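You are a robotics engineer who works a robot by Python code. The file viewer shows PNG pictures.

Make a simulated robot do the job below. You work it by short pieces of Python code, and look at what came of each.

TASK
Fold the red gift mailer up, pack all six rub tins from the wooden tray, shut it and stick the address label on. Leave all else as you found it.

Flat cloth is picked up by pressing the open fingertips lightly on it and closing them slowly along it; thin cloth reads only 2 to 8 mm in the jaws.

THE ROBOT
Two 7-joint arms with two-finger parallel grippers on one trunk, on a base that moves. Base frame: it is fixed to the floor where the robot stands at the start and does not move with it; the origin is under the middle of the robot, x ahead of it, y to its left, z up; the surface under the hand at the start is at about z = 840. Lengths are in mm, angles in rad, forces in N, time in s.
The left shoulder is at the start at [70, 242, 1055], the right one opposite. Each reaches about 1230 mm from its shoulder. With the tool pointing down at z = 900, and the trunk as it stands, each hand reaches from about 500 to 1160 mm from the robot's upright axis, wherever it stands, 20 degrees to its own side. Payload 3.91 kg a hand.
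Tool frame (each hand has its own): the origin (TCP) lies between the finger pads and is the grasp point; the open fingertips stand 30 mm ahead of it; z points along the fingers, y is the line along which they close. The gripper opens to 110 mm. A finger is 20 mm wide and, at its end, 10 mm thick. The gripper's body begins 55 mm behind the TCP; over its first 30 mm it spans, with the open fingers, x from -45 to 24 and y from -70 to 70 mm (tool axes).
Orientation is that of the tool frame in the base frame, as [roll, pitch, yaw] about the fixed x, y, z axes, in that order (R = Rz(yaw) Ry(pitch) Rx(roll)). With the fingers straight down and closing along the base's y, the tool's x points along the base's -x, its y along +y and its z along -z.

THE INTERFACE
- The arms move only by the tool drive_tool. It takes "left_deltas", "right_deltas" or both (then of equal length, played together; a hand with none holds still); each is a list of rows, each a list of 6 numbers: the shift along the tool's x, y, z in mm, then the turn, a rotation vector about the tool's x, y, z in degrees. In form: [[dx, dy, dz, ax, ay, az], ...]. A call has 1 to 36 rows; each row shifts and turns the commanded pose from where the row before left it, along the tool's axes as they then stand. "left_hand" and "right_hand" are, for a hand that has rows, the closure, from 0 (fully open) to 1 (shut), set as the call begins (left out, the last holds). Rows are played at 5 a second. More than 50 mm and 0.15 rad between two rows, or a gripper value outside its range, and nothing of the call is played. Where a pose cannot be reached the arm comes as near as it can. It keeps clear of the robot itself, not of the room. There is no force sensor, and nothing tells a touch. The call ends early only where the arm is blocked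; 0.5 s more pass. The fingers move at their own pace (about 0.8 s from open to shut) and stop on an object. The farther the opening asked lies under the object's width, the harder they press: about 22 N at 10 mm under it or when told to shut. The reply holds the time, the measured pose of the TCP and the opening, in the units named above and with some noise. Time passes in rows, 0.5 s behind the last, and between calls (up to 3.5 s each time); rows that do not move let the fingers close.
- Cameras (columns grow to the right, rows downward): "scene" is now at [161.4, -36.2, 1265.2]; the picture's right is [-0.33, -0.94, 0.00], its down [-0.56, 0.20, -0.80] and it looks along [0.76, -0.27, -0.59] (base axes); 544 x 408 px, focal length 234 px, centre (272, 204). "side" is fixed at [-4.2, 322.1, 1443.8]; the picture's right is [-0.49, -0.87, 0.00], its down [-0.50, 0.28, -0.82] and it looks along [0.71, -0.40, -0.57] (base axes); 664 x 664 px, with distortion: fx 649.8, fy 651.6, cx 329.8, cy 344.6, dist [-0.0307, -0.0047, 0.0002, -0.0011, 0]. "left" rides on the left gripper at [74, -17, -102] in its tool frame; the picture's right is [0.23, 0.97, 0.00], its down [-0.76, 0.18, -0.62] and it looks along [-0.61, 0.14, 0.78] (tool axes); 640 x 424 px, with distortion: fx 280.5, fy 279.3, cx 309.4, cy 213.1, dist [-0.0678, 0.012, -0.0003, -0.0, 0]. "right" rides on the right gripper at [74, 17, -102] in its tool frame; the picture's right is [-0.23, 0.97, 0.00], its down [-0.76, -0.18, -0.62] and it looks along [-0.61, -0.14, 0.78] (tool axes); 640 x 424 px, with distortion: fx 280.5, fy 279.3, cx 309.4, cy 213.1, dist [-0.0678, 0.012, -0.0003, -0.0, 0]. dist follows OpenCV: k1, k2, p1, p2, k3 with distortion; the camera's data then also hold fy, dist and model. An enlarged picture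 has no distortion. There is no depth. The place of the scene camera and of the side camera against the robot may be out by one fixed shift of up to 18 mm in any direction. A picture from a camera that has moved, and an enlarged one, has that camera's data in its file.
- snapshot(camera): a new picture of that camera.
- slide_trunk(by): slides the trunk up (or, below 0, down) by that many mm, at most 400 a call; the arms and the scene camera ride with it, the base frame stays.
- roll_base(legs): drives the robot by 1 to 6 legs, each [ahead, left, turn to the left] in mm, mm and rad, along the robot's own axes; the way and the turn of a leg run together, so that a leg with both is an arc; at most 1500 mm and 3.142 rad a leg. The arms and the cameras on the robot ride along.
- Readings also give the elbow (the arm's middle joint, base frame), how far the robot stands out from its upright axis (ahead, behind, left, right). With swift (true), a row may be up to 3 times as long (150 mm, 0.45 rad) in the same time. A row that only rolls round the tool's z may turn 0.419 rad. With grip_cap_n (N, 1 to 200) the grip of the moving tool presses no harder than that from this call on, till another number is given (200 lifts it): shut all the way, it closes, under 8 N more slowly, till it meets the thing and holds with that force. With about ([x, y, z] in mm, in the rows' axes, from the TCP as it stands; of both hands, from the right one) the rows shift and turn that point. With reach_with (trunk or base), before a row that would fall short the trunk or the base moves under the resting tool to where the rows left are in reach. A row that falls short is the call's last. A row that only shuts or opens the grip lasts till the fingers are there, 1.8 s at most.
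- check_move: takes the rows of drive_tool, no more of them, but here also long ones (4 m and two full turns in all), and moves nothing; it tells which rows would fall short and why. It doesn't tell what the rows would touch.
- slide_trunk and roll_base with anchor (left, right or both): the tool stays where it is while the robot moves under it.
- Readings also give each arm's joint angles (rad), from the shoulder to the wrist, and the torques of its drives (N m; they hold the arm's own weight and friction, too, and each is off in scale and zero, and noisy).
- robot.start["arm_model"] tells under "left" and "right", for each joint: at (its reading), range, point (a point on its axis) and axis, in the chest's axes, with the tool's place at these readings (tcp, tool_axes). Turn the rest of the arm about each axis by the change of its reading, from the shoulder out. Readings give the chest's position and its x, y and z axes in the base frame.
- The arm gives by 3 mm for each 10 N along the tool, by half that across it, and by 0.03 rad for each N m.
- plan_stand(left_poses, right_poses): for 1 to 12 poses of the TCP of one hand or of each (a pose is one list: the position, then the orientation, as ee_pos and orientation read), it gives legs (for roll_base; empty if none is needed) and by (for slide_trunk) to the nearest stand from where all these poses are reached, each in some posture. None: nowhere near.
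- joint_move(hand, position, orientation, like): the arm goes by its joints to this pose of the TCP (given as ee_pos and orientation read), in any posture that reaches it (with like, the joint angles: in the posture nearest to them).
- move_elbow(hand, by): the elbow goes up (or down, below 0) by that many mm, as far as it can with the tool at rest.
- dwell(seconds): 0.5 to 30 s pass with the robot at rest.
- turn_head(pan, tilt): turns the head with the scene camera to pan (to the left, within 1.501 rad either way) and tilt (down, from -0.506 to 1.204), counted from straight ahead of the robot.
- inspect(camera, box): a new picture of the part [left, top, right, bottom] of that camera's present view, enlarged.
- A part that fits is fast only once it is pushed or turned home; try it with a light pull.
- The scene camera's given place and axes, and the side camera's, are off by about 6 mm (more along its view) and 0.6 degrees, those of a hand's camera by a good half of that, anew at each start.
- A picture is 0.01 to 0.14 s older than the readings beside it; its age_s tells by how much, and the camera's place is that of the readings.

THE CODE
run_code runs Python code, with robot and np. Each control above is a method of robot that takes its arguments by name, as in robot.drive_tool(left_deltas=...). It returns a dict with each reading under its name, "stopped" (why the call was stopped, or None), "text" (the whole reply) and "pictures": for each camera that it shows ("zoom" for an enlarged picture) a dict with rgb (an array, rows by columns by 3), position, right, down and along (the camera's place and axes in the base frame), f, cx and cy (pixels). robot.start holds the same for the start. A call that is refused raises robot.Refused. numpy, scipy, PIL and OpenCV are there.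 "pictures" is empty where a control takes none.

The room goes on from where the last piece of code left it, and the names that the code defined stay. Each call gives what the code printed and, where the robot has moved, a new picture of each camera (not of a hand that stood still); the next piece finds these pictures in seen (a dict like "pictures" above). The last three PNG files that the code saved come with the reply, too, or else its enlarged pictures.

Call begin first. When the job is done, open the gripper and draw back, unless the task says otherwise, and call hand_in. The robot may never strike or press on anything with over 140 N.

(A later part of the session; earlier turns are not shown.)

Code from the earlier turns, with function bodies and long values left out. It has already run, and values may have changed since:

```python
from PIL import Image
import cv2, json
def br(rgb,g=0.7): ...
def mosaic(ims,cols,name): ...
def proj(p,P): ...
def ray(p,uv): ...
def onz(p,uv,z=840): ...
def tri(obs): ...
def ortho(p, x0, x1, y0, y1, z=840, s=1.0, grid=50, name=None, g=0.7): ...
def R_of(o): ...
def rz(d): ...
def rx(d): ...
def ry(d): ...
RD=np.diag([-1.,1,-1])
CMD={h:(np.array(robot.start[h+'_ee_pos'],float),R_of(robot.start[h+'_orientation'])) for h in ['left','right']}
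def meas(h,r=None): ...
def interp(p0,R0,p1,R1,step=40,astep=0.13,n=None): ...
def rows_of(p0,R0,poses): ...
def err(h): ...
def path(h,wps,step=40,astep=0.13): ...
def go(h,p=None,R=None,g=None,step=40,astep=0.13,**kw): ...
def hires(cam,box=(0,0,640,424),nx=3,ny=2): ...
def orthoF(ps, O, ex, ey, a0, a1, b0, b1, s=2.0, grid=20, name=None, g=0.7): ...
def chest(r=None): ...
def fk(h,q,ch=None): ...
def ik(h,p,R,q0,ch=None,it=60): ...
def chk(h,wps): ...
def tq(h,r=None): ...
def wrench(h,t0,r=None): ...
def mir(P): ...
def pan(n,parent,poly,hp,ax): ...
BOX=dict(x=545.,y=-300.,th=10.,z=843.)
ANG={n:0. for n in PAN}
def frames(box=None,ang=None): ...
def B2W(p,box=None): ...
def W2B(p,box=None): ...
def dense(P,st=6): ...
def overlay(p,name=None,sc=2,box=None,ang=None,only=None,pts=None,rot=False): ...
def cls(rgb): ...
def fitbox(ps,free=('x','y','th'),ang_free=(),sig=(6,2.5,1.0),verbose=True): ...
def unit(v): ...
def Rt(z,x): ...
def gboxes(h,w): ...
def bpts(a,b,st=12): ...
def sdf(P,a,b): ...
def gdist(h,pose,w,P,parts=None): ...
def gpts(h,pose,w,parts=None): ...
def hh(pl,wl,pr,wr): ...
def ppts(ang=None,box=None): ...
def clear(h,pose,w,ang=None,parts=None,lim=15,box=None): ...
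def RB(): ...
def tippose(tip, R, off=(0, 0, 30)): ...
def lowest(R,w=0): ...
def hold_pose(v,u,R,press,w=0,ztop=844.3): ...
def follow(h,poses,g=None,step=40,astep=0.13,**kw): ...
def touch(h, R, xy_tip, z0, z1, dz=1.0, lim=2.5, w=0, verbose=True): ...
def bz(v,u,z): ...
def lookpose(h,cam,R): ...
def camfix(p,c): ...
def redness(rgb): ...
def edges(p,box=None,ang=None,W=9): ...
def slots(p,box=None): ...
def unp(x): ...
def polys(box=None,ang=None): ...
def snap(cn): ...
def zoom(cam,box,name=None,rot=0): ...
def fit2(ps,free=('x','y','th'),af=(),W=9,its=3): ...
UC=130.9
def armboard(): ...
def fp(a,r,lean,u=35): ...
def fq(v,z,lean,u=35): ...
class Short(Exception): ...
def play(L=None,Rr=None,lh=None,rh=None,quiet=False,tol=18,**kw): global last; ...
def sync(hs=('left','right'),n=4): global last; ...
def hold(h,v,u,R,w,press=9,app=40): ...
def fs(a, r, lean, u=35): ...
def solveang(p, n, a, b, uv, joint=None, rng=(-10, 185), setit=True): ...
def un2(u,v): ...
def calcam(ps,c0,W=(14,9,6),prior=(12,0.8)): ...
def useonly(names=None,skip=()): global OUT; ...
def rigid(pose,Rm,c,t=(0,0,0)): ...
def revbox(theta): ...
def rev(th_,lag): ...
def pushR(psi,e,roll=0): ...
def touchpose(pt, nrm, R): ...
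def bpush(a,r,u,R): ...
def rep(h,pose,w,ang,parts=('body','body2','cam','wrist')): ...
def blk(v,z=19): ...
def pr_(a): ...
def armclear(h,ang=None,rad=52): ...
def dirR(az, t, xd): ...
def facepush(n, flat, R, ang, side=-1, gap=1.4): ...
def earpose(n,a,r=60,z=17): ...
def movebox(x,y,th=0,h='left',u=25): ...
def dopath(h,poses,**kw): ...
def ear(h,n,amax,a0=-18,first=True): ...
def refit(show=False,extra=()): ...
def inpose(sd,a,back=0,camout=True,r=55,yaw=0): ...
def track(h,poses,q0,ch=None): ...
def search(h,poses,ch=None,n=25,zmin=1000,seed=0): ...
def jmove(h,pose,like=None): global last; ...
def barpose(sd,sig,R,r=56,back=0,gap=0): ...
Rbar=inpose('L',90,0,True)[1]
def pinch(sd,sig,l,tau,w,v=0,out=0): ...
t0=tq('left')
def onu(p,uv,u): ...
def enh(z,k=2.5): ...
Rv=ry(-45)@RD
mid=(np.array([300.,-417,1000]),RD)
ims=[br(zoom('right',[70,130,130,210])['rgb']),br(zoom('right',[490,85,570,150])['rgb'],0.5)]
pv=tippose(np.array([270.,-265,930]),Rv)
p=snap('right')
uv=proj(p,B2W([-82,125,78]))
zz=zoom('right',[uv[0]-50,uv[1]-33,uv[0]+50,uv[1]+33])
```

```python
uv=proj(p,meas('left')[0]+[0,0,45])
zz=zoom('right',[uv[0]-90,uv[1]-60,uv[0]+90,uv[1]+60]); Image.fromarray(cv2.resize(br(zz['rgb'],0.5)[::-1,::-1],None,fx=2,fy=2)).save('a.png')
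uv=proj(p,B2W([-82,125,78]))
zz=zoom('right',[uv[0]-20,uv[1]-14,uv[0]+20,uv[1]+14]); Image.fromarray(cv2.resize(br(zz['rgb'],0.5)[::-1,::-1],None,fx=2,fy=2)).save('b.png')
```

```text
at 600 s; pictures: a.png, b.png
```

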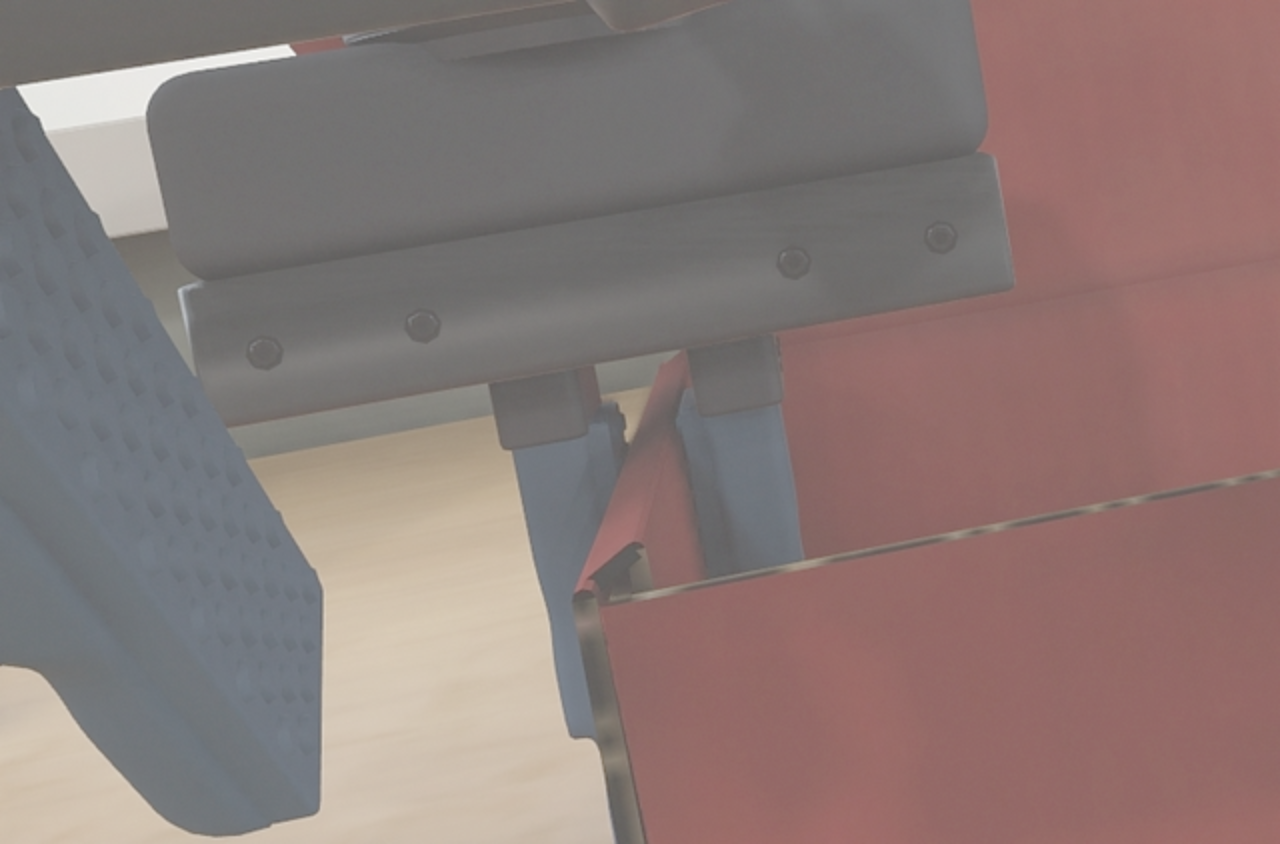

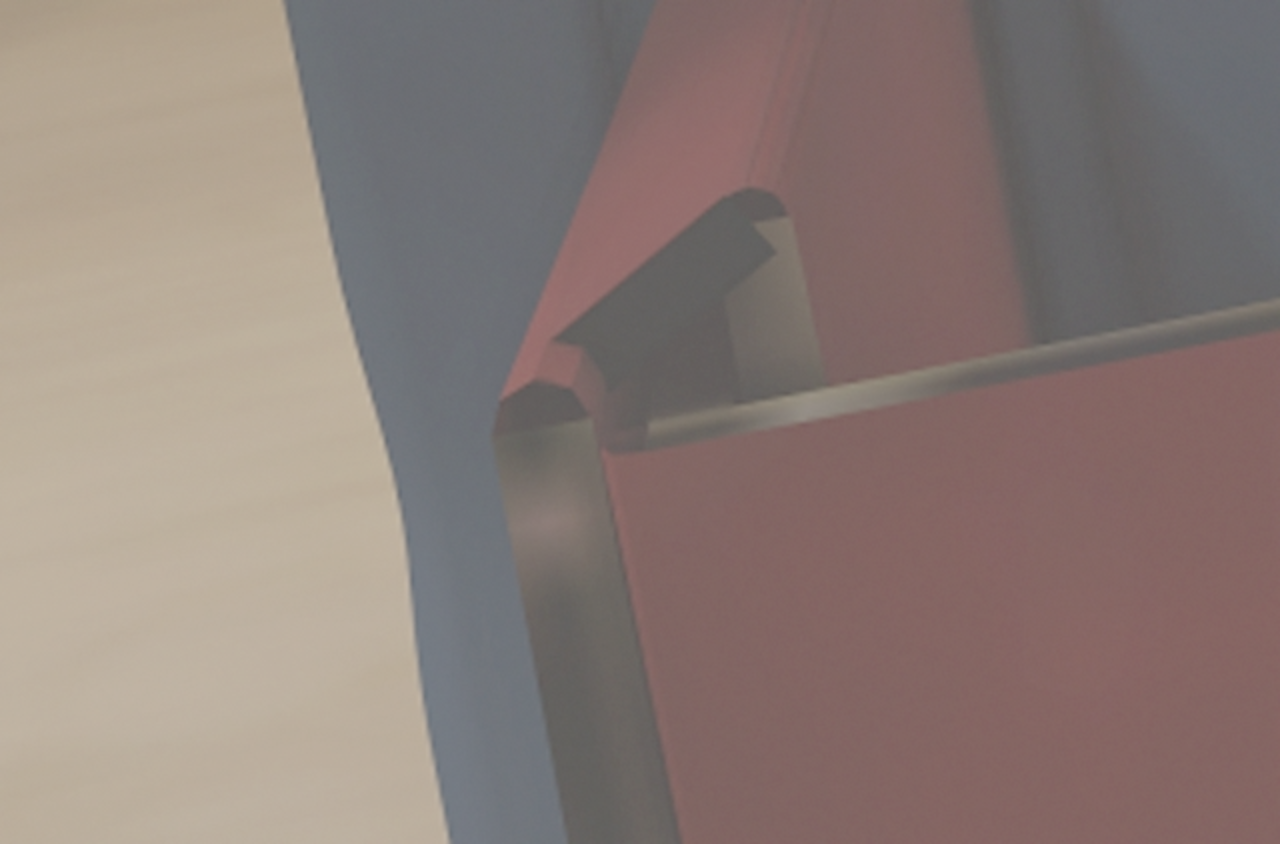

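```python
BOX['y']=-351.6
ANG.update(SL=90,TL=62,IL=118)
def palmpose(sd,ztop,a=28,v=-30,w=8.7,out=0):
    # palm edge (tool x=15,z=-55) at height ztop over box mid-plane
    s=1 if sd=='L' else -1
    R=RB()@ry(-a)@RD
    e=B2W([v,s*(UC+1.35+out-w/2),ztop])
    return e-R@np.array([15,0,-55.]),R
pp=palmpose('L',79)
print(W2B(pp[0]+pp[1][:,2]*30), clear('left',pp,9,None,lim=25))
Rh=RB()@rz(28)@RD
print(hh(pp,9,hold_pose(-2,-68,Rh,8,70),70))
follow('right',[(pv[0]+[-10,-100,30],Rv),(np.array([290.,-417,1000]),RD),hold_pose(-2,-68,Rh,-110,70)],g=1-70/110)
hold('right',-2,-68,Rh,70,press=9)
print(chk('left',path('left',[palmpose('L',88)],10,0.05)))
```

```text
[ 23.14929673 127.9         10.99152805] {'base': (6.7, 'f-'), 'F': (4.4, 'cam'), 'eFL': (0.7, 'body'), 'eBL': (3.6, 'f-'), 'SL': (-2.1, 'body'), 'TL': (-3.8, 'body'), 'IL': (-3.8, 'body')}
(37.8, 'body')
right [ 412.1 -419.6  982.9] err [ 0.6  0.  -1.4] [ 0.3 -0.1 -0.1] w 69.7
right [ 412.9 -418.   873.1] err [1.4 1.6 7.8] [ 0.1 -0.3  0.1] w 69.4
hold force [-3.4 -1.3 17.3]
left every row is in reach
None
at 607 s; pictures: scene, right, side
```

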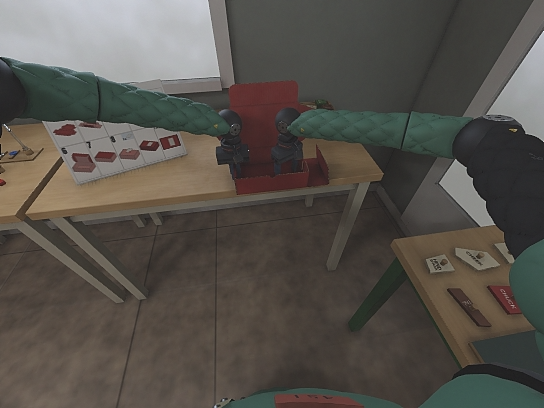

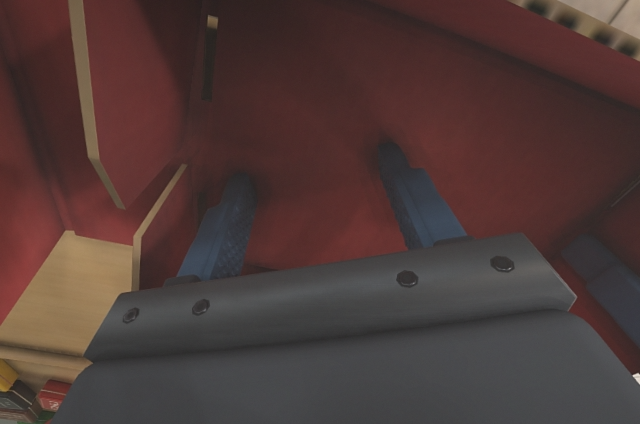

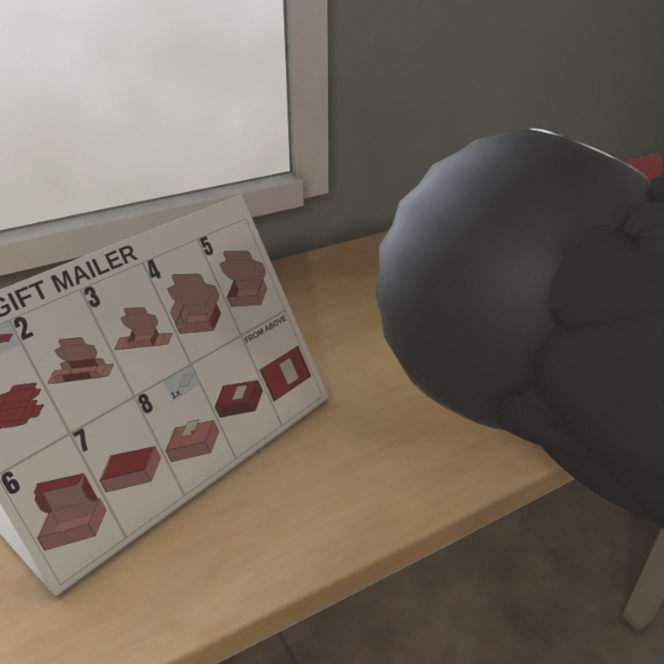

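```python
def leanpose(sd,l,a,v=0,w=8.7,out=0):
    s=1 if sd=='L' else -1
    return tippose(B2W([v,s*(UC+1.35+out-w/2),l]),RB()@ry(-a)@RD)
play(L=[leanpose('L',10,0,0,13,-1.5)]*3,lh=1-13/110,grip_cap_n=9)
follow('left',[leanpose('L',15,27,3,13,-1.5)],step=3,astep=0.05)
play(L=[leanpose('L',15,27,3,8.7,-1.5)]*6,lh=1.0)
t0=tq('left')
z0=zoom('right',[600,175,640,215]); 
mosaic([enh(z0),br(snap('left')['rgb'])],2,'a.png')
```

```text
left [ 413.1 -227.1  881.3] err [-0.4  0.3 -0.5] [ 0.1  0.2 -0.3] w 13.2
left [ 403.6 -228.1  884.4] err [ 0.7 -0.7  0.9] [ 0.1  0.5 -0.2] w 13.5
left [ 402.2 -224.9  884.2] err [-0.7  0.3  0.7] [ 0.1  0.2 -0.2] w 8.8
at 611 s; pictures: scene, left, side, a.png
```

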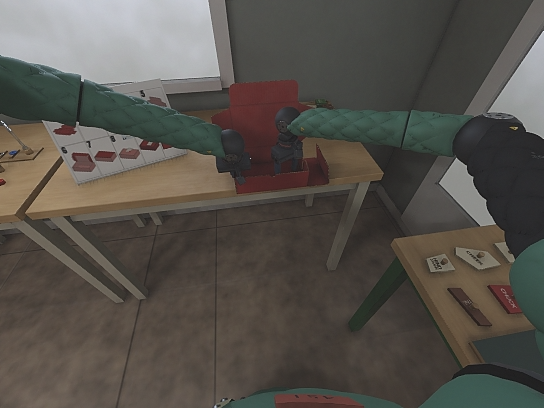

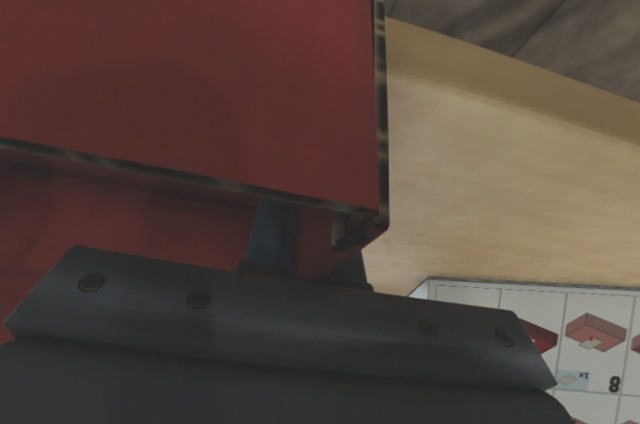

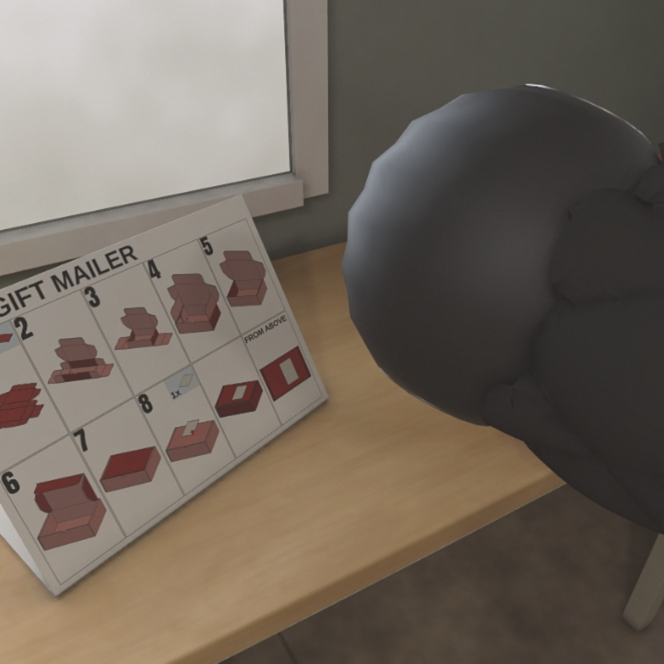

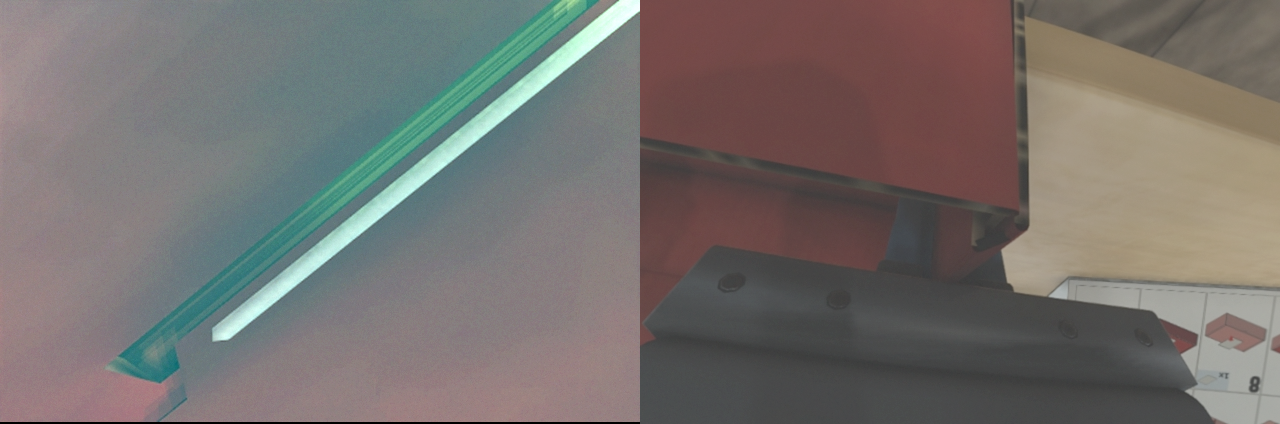

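```python
ims=[]
for l in (8,3,-2):
    follow('left',[leanpose('L',l,27+(8-l)*0.15,3,8.7,-1.5)],step=2); F=wrench('left',t0); print(l,F)
    ims+= [enh(zoom('right',[600,180,640,220])),br(zoom('left',[300,190,410,270])['rgb'],0.5)[::-1,::-1]]
    if F[2]>45: break
mosaic(ims,2,'a.png')
```

```text
left [ 402.2 -224.9  884. ] err [-0.7  0.3  7.5] [ 0.1  0.2 -0.2] w 8.8
8 [-3.1  0.2 17.6]
left [ 403.2 -226.3  884. ] err [ 0.7 -1.1 12.7] [ 0.1  0.6 -0.2] w 9.3
3 [-3.5  0.5 27.1]
left [ 402.  -224.9  878.6] err [-0.2  0.3 12.5] [ 0.1  2.  -0.1] w 9.5
-2 [-2.9  1.1 30.7]
at 614 s; pictures: scene, left, side, a.png
```

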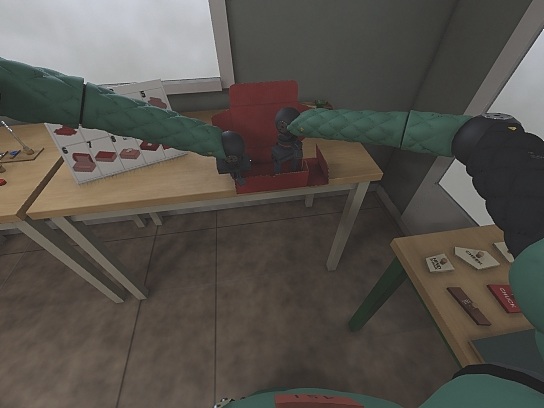

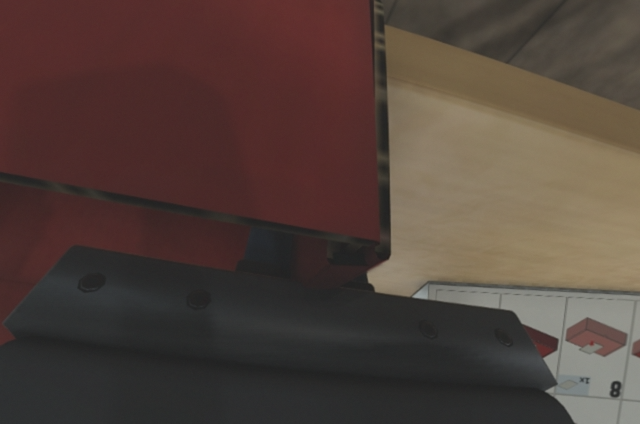

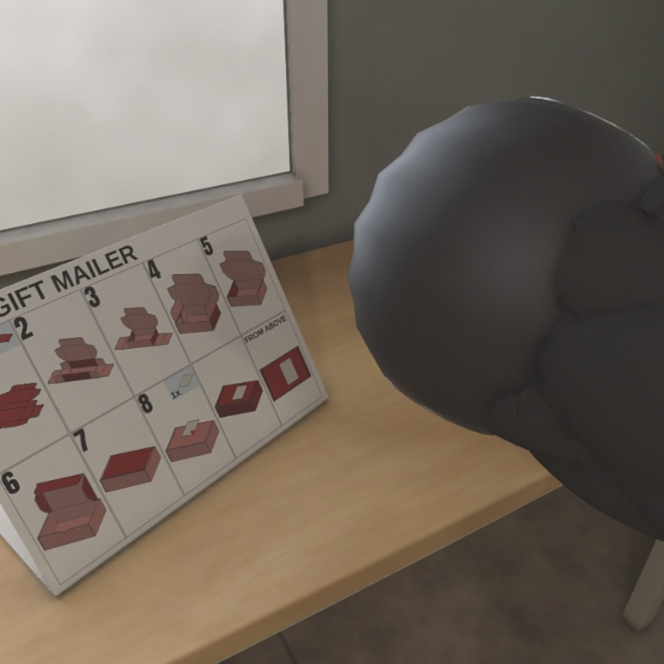

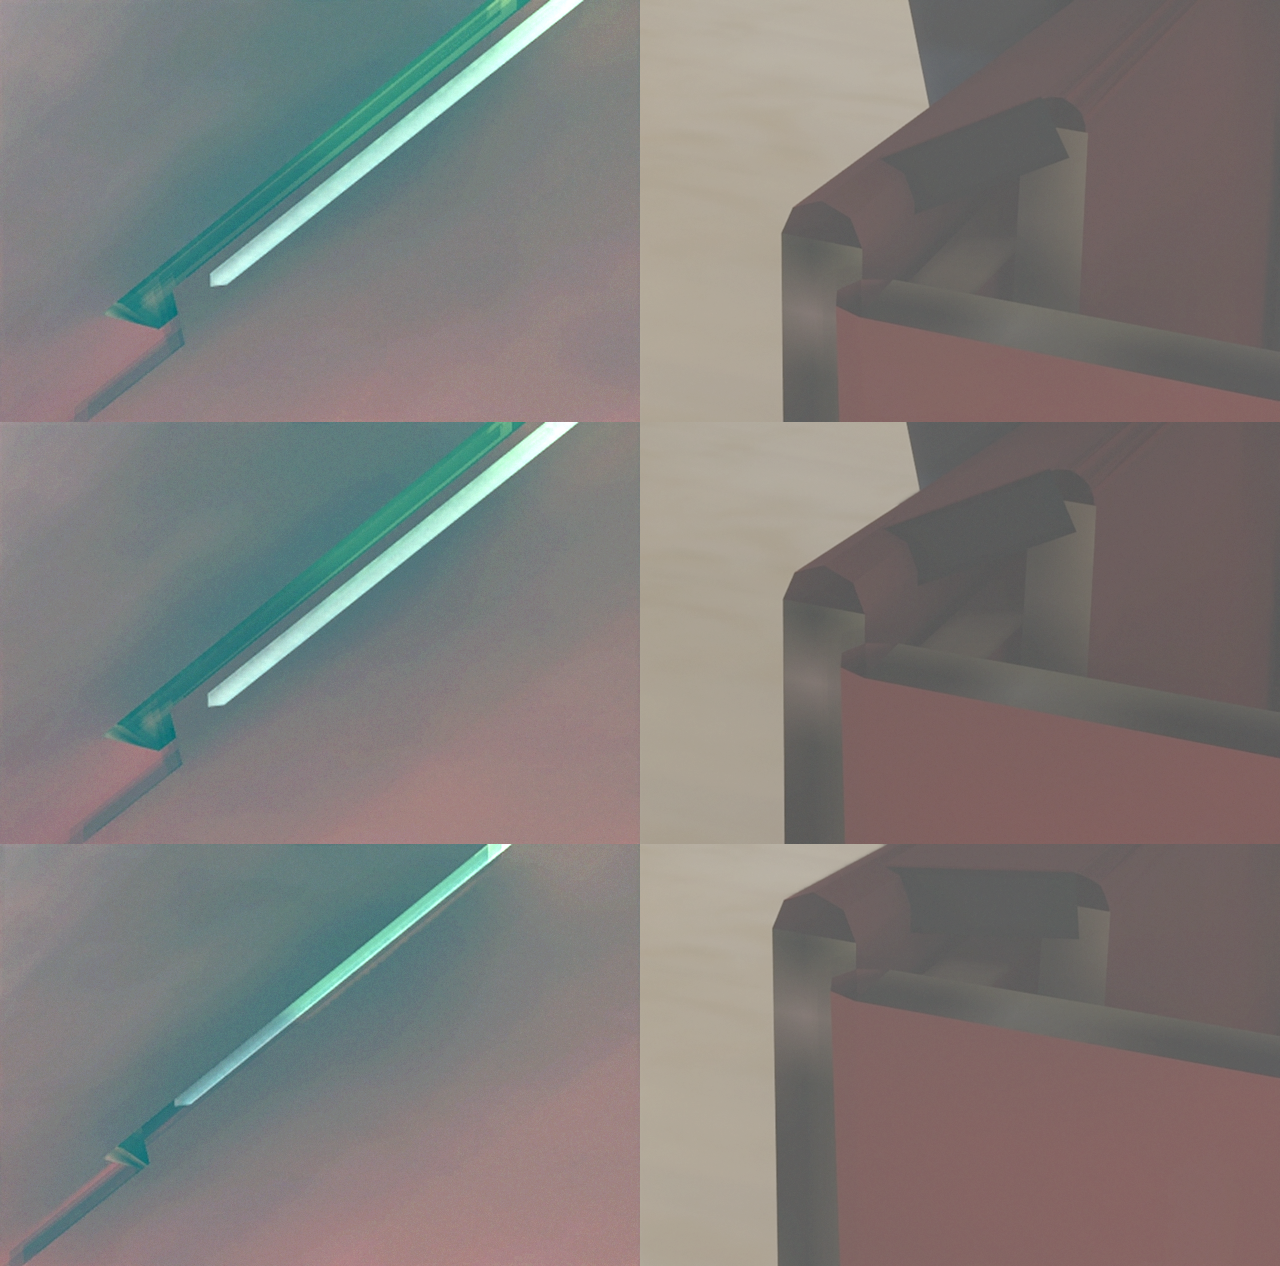

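```python
ims=[]
for l in (-6,-10):
    follow('left',[leanpose('L',l,27+(8-l)*0.2,3,8.7,-1.5)],step=2,tol=30); F=wrench('left',t0); print(l,F)
    ims+= [enh(zoom('right',[600,180,640,220])),br(zoom('left',[300,205,410,285])['rgb'],0.5)[::-1,::-1]]
    if F[2]>48: break
mosaic(ims,2,'a.png')
```

```text
left [ 401.9 -225.   878.3] err [ 0.3  0.2 16.5] [ 0.2  3.2 -0.2] w 9.5
-6 [-1.6  3.1 41.5]
left [ 401.7 -226.4  878. ] err [ 0.5 -1.2 20.4] [ 0.1  3.7 -0.1] w 9.6
-10 [-4.3  5.2 50.7]
at 616 s; pictures: scene, side, a.png
```

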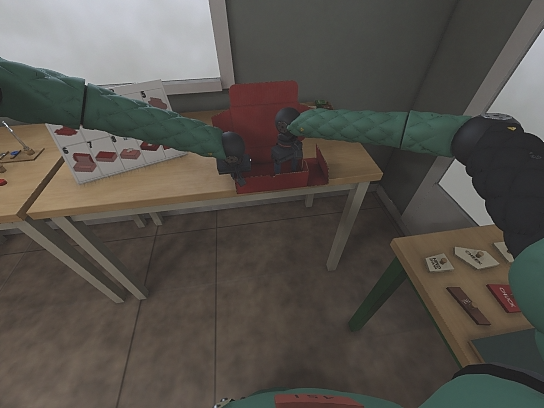

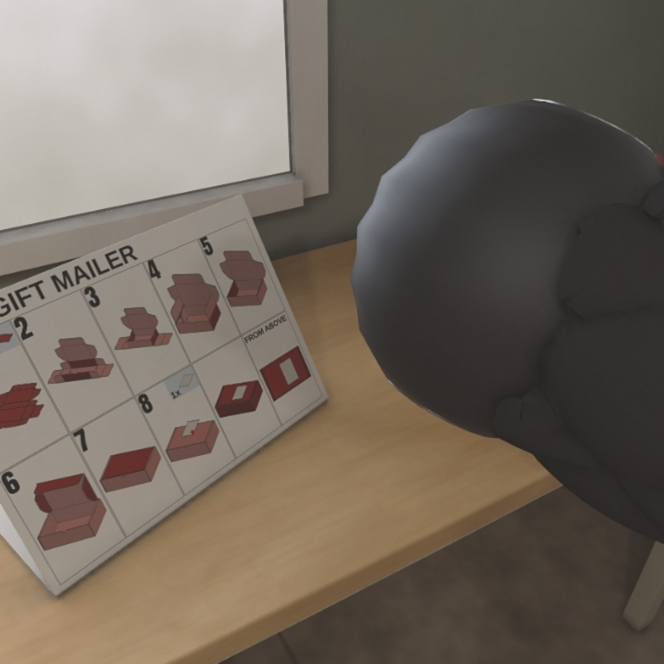

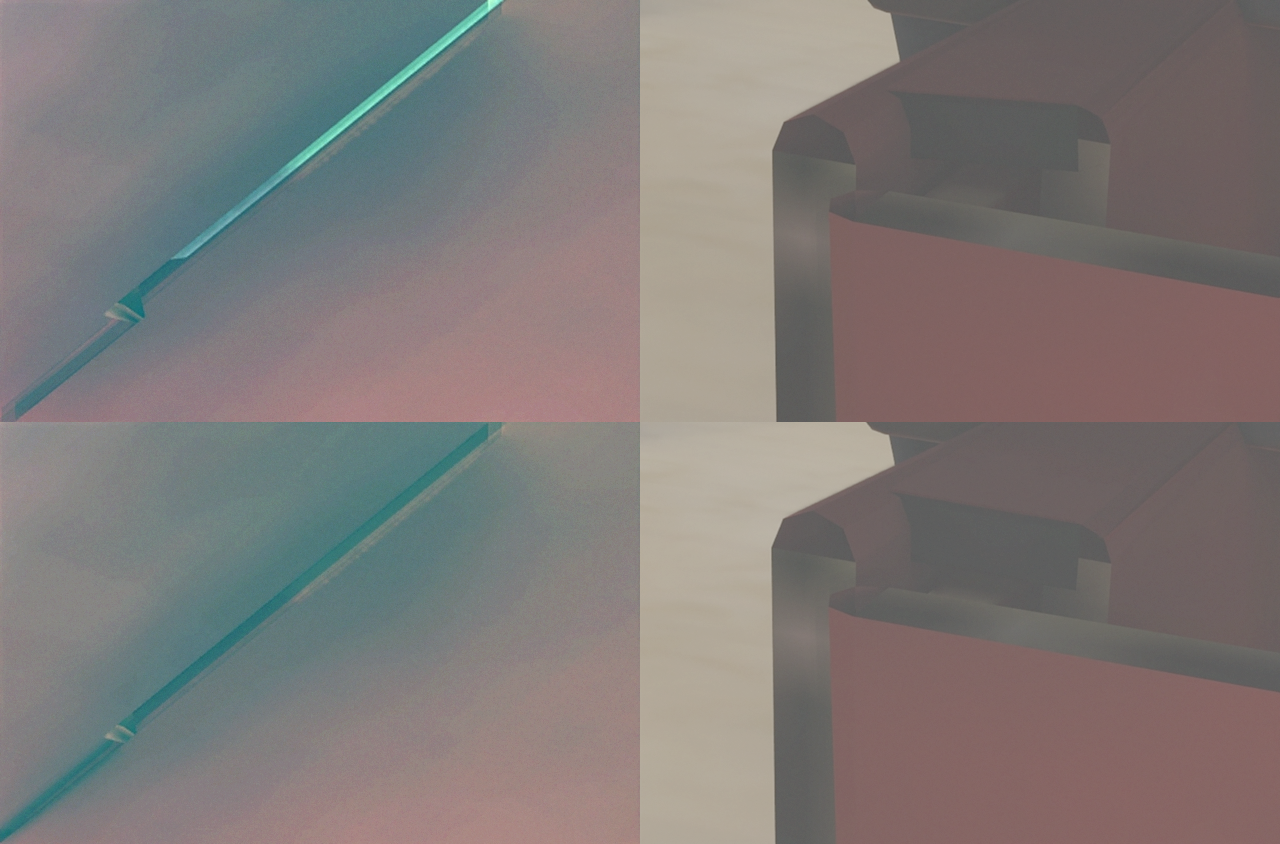

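```python
ims=[]
play(L=[CMD['left']]*3,lh=1-22/110,tol=30)
follow('left',[leanpose('L',20,27,3,8.7,-1.5)],step=3,tol=30); print(wrench('left',t0))
ims+= [enh(zoom('right',[600,180,640,220])),br(zoom('left',[290,160,410,250])['rgb'],0.5)[::-1,::-1]]
play(lh=1-40/110); robot.dwell(seconds=2)
ims+= [enh(zoom('right',[600,180,640,220])),br(zoom('left',[290,160,410,250])['rgb'],0.5)[::-1,::-1]]
mosaic(ims,2,'a.png')
```

```text
left [ 403.  -226.6  877.9] err [ 1.8 -1.4 20.3] [-0.7  3.7 -0.3] w 21.8
left [ 402.6 -225.6  888.5] err [-0.3 -0.4  0. ] [ 0.3 -0.3 -0. ] w 21.8
[-2.2 -2.  -1.4]
left [ 402.8 -225.4  888.8] err [-0.1 -0.2  0.3] [ 0.2  0.3 -0.1] w 39.4
at 622 s; pictures: scene, left, side, a.png
```

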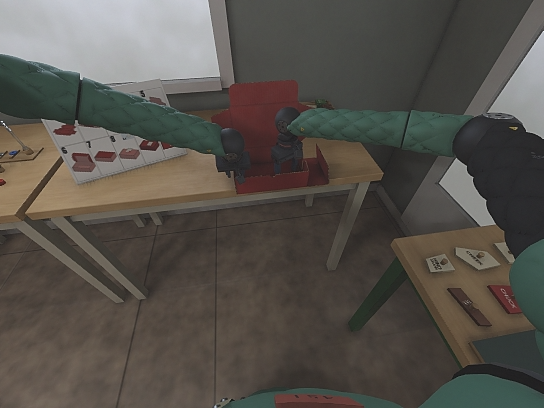

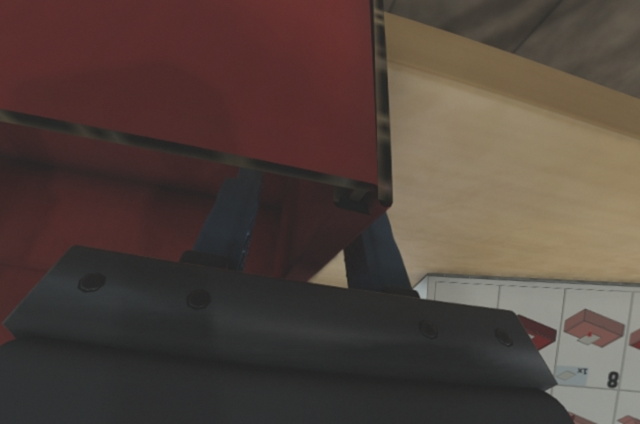

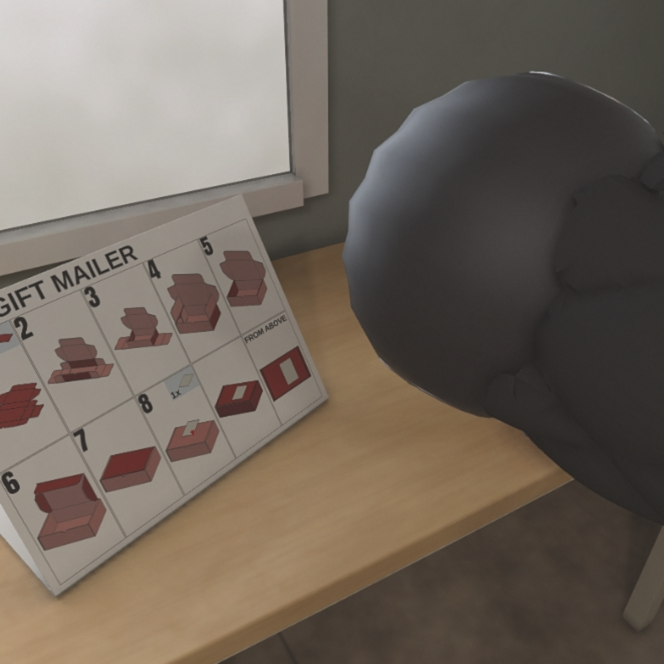

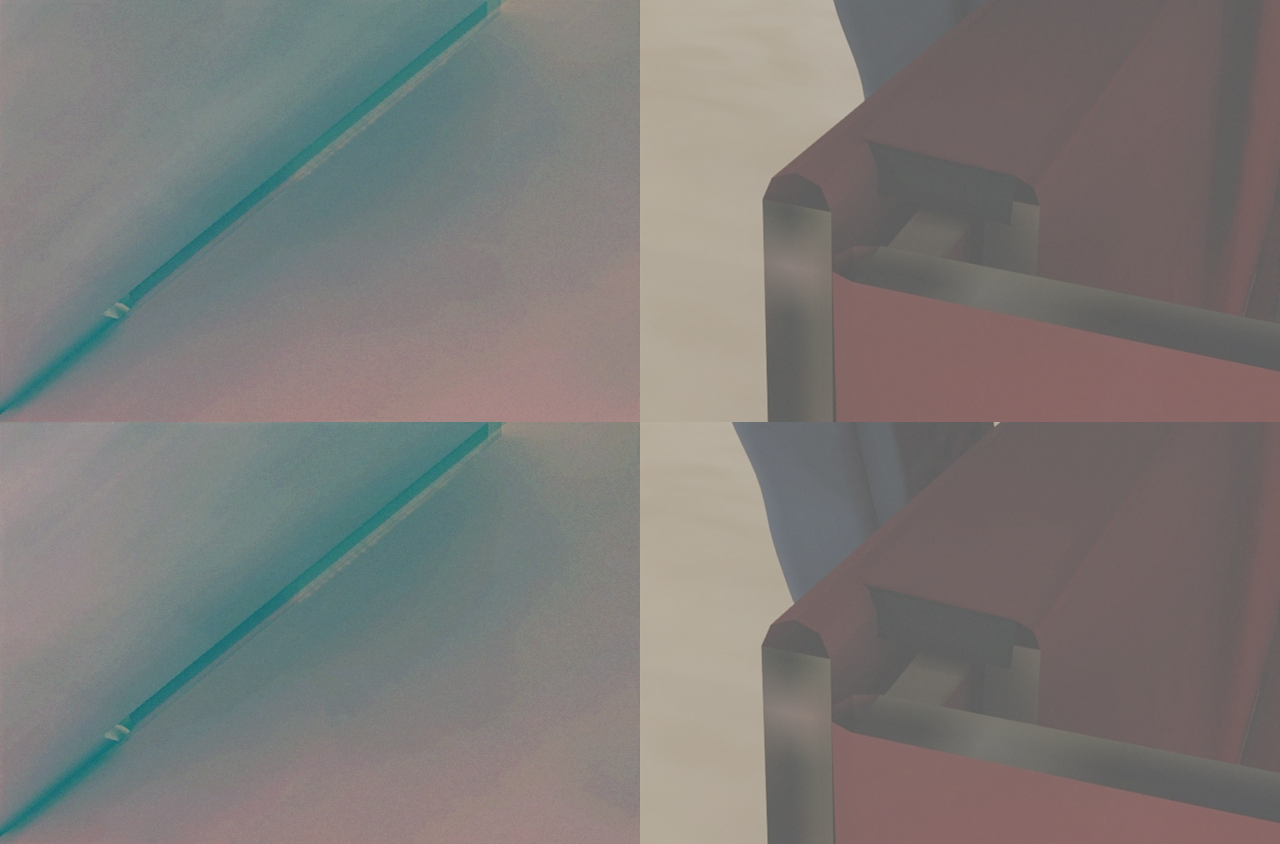

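```python
ANG.update(SL=90,TL=90,IL=90)
follow('left',[leanpose('L',110,27,-10,8.7,-1.5),leanpose('L',130,0,-20,8.7,-1.5)],grip_cap_n=200,step=25)
follow('right',[hold_pose(-2,-68,Rh,-120,70)],step=20)
print(np.round(Rbar,2))
pl=snap('left'); pr=snap('right'); ps=zoom('scene',[200,110,340,215])
overlay(pl,'a.png',rot=True); overlay(pr,'b.png',rot=True); overlay(ps,'c.png')
```

```text
left [ 392.9 -226.3 1001. ] err [-0.6 -1.1 -0.8] [-0.1  0.  -0.2] w 39.4
right [ 410.7 -418.2  994.1] err [-0.8  1.4 -0.2] [ 0.1 -0.1 -0. ] w 69.6
[[ 0.  0.  1.]
 [-0. -1.  0.]
 [ 1. -0.  0.]]
at 626 s; pictures: scene, right, left, side, a.png, b.png, c.png
```

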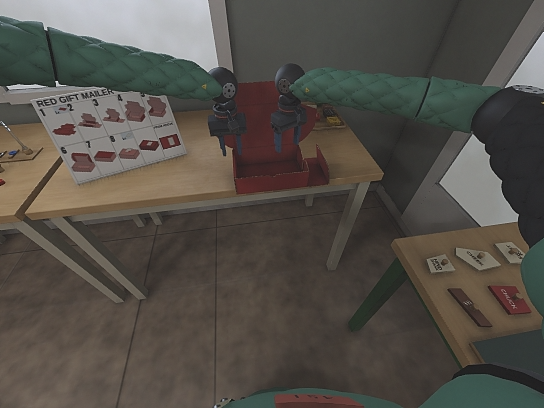

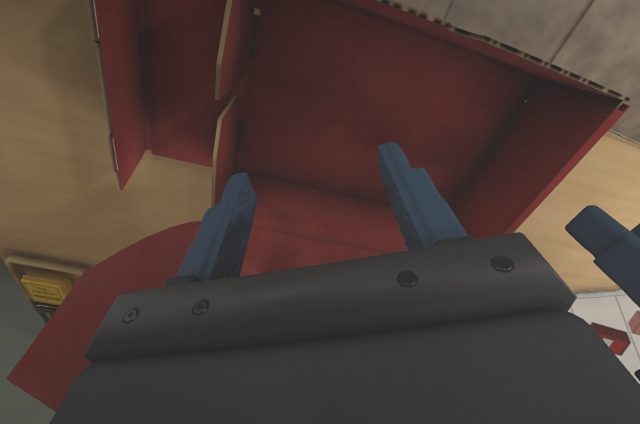

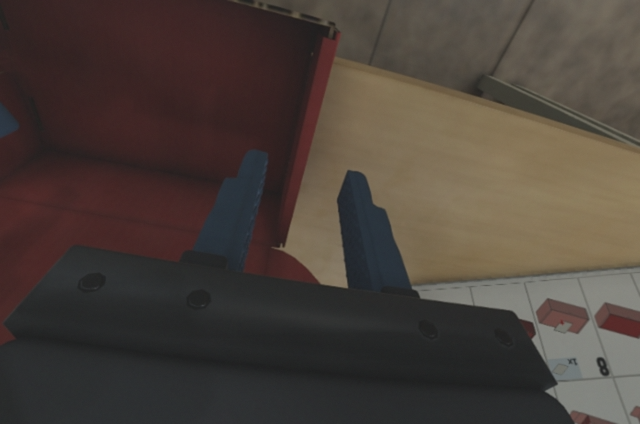

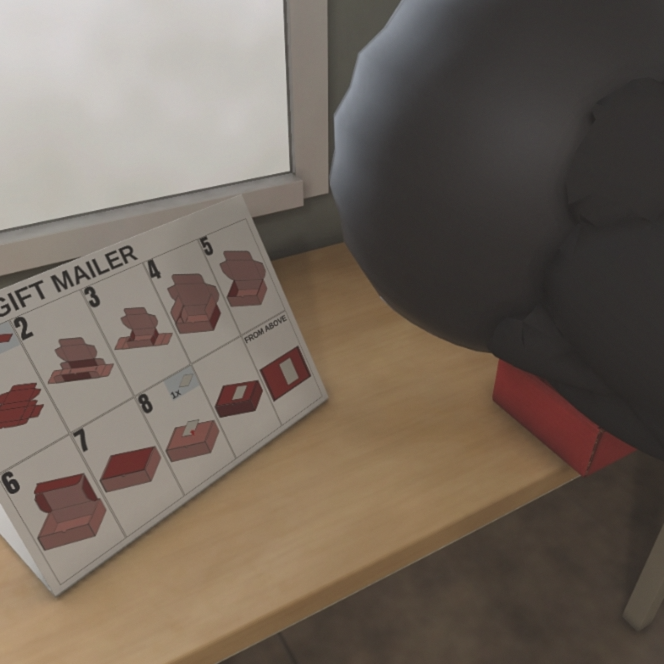

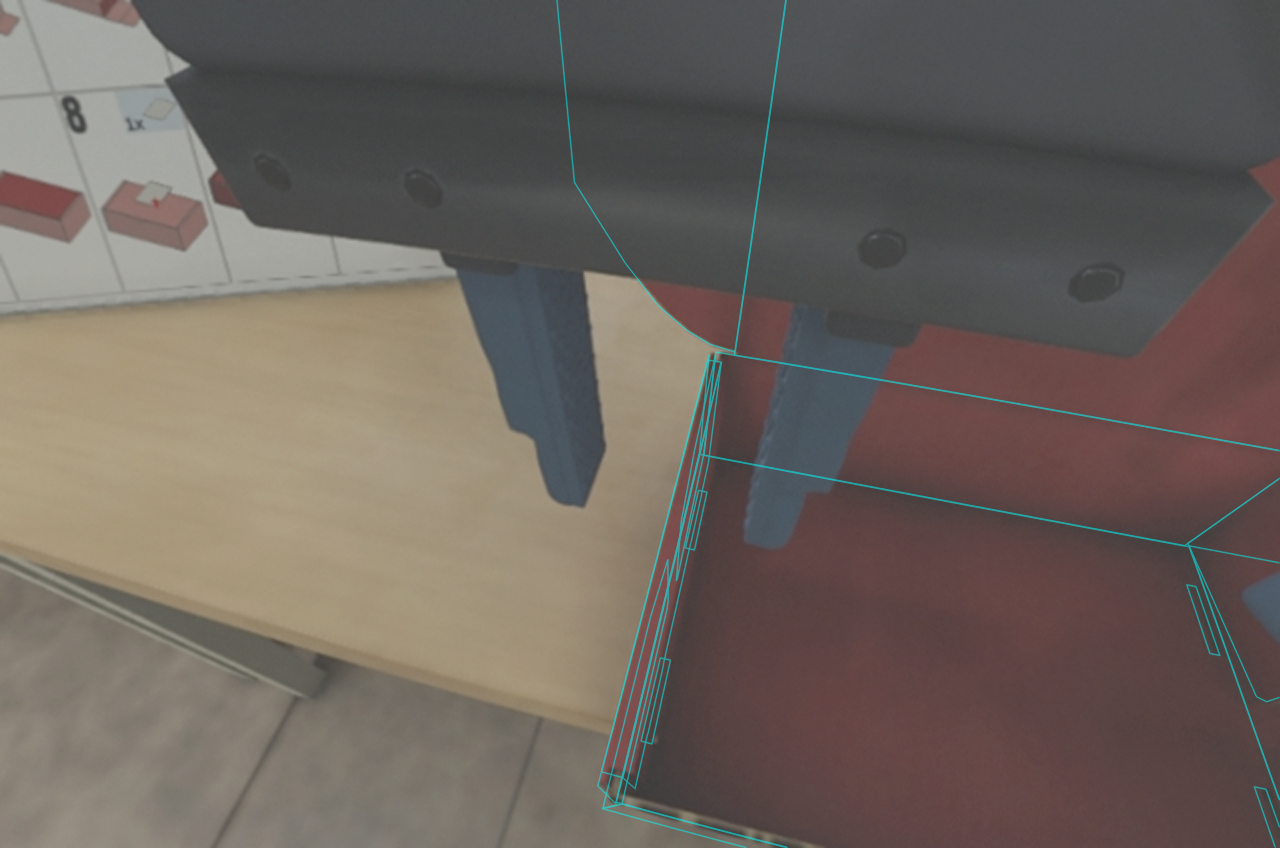

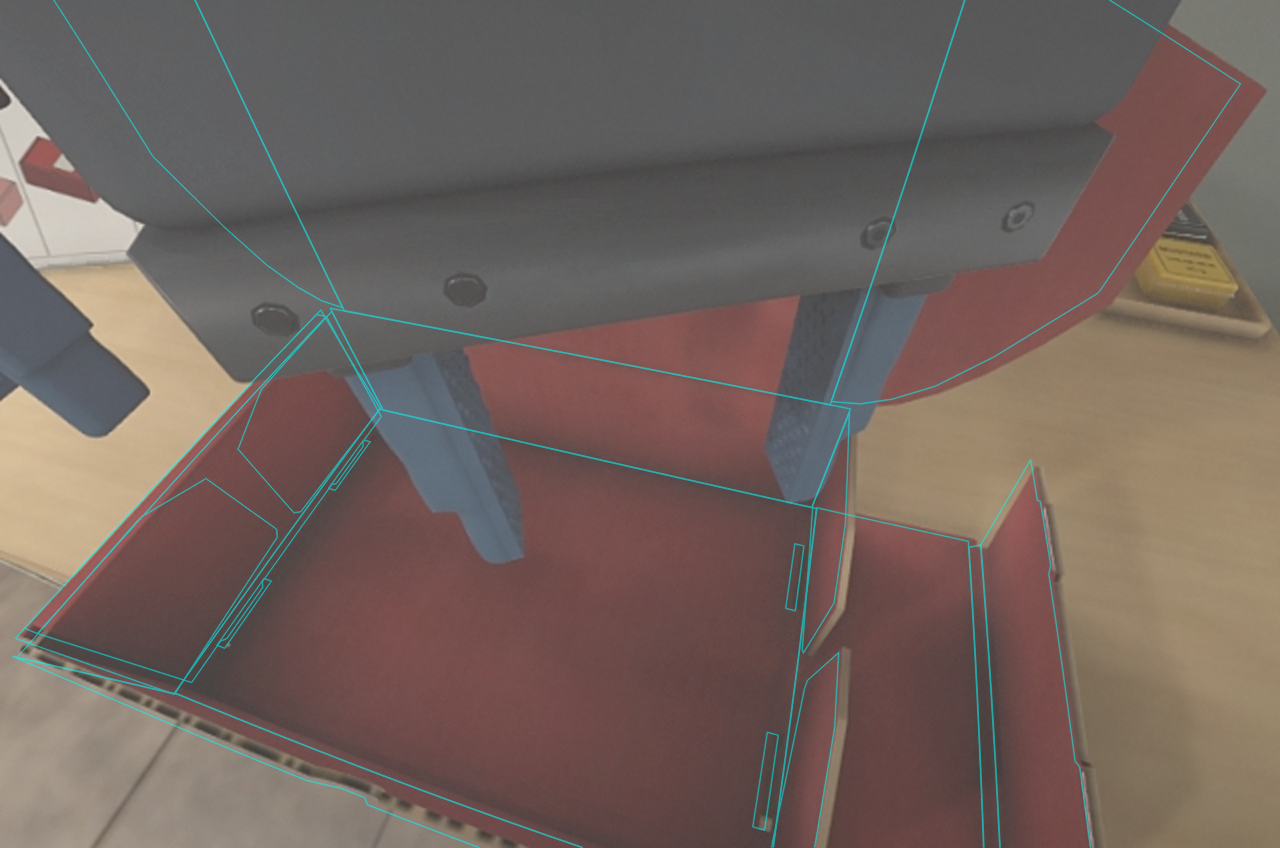

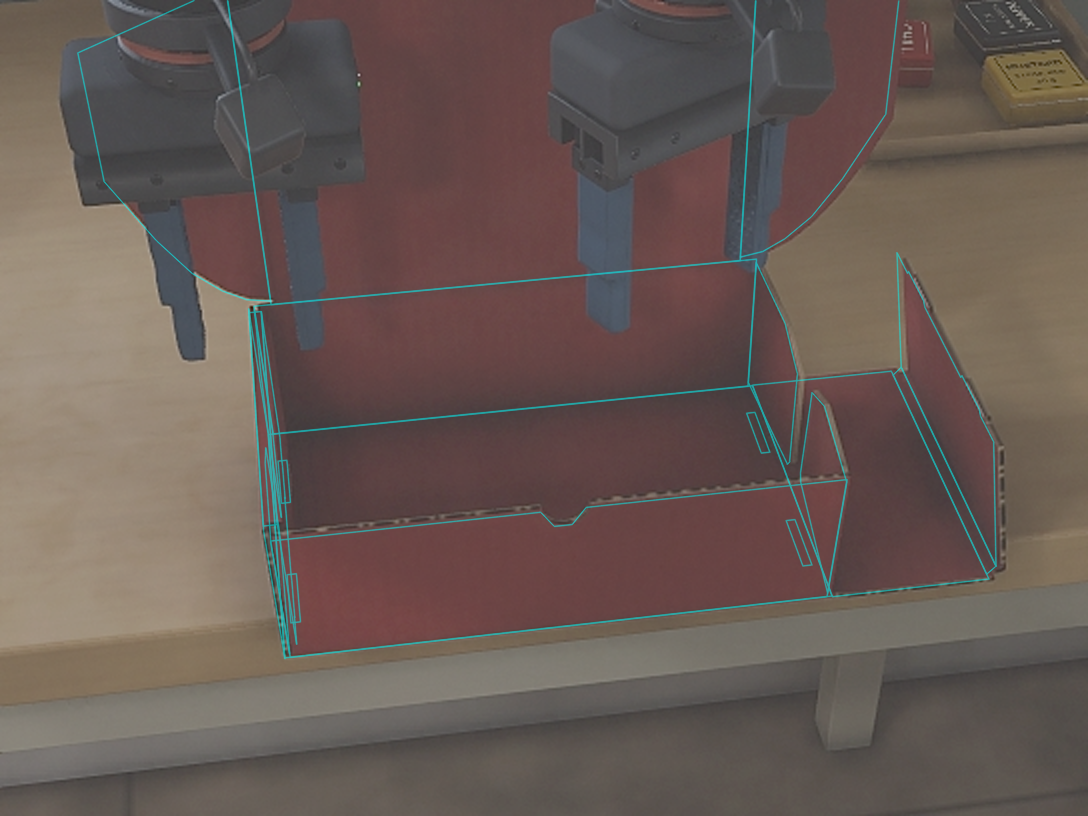

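```python
BOX['y']=-353.0; ANG.update(F=88,B=88,lid=1)
go('right',np.array([300.,-560,1060]),RD,g=1.0)
RhL=RB()@rz(-28)@RD
hp=hold_pose(0,-15,RhL,9,70)
print(rep('left',hp,70,None))
for s in (0,20,45,70,89):
    bp=barpose('R',s,Rbar); print(s,np.round(bp[0]),hh(hp,70,bp,0),rep('right',bp,0,{'SR':s}))
hold('left',0,-15,RhL,70,press=9,app=115)
```

```text
right [ 300.  -559.9 1058.9] err [ 0.   0.1 -1.1] [ 0.1  0.1 -0.1] w 0.1
('lid', (11.9, 'body2'), 920, 327.2)
0 [ 322. -540.  829.] (123.5, 'body') ('SR', (61.7, 'body'), 781, 362.2)
20 [ 322. -542.  847.] (115.7, 'body') ('eFR', (61.1, 'body'), 799, 362.0)
45 [ 322. -535.  870.] (104.1, 'body') ('F', (60.3, 'body'), 822, 362.7)
70 [ 322. -517.  889.] (82.9, 'body') ('F', (59.7, 'body'), 841, 365.9)
89 [ 322. -498.  897.] (64.1, 'body') ('F', (59.5, 'body'), 849, 370.2)
left [ 414.5 -368.   872.5] err [1.  0.  7.2] [-0.1 -0.   0.2] w 69.8
hold force [-2.9  1.6 21.7]
at 632 s; pictures: scene, right, left, side
```

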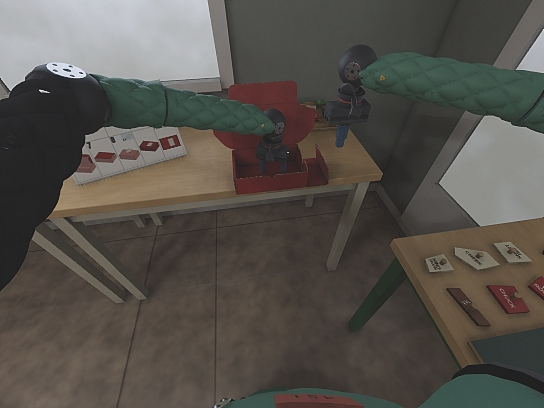

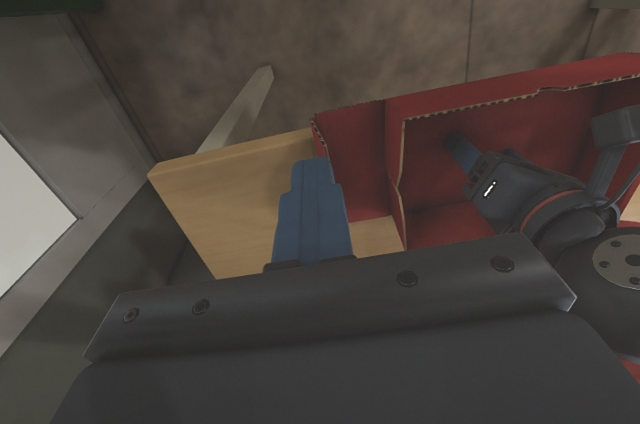

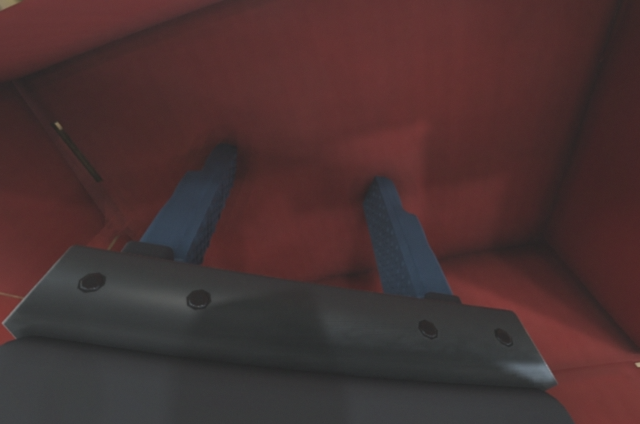

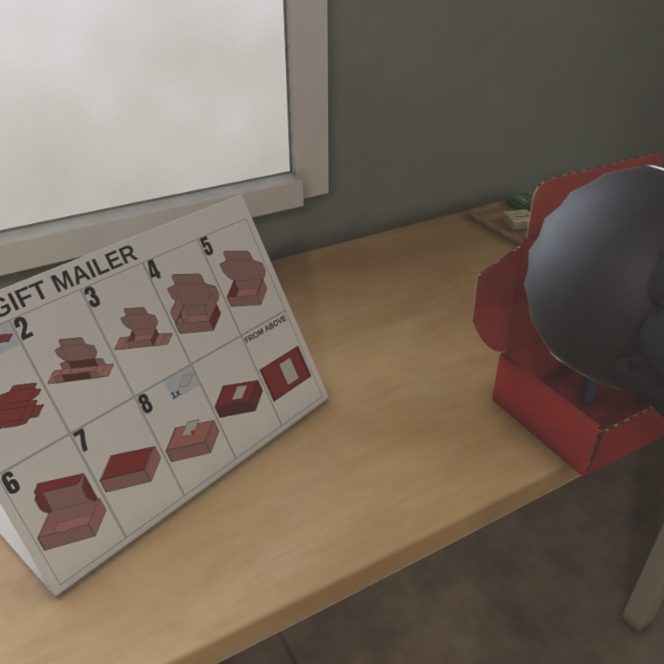

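```python
go('right',np.array([220.,-640,1090]),RD)
q=inpose('R',0,110,True); q=(q[0]+[0,0,200],q[1]); print(np.round(q[0]),np.round(q[1],2))
jmove('right',q,[1.1,1.384,-1.597,2.374,-0.583,-1.072,0.309])
b0=barpose('R',0,Rbar,back=70,gap=8)
ps_=path('right',[(b0[0]+[0,-30,150],Rbar),b0,barpose('R',0,Rbar,gap=8)],45,0.145); print(len(ps_))
chk('right',[(b0[0]+[0,-30,150],Rbar),b0,barpose('R',0,Rbar,gap=8)]+[barpose('R',s,Rbar) for s in range(0,90,10)])
```

```text
right [ 219.7 -640.1 1088.1] err [-0.3 -0.1 -1.9] [ 0.3  0.1 -0. ] w 0.1
[ 216. -623. 1040.] [[ 0.  0.  1.]
 [-1.  0.  0.]
 [ 0. -1.  0.]]
right (array([1.4, 0.6, 0.7]), array([ 0.1, -0. ,  0.1])) [1.077, 1.389, -1.562, 2.382, -0.572, -1.066, 0.297] [-247.8, -1018.6, 1185.0] None
17
right every row is in reach
at 638 s; pictures: scene, right, side
```

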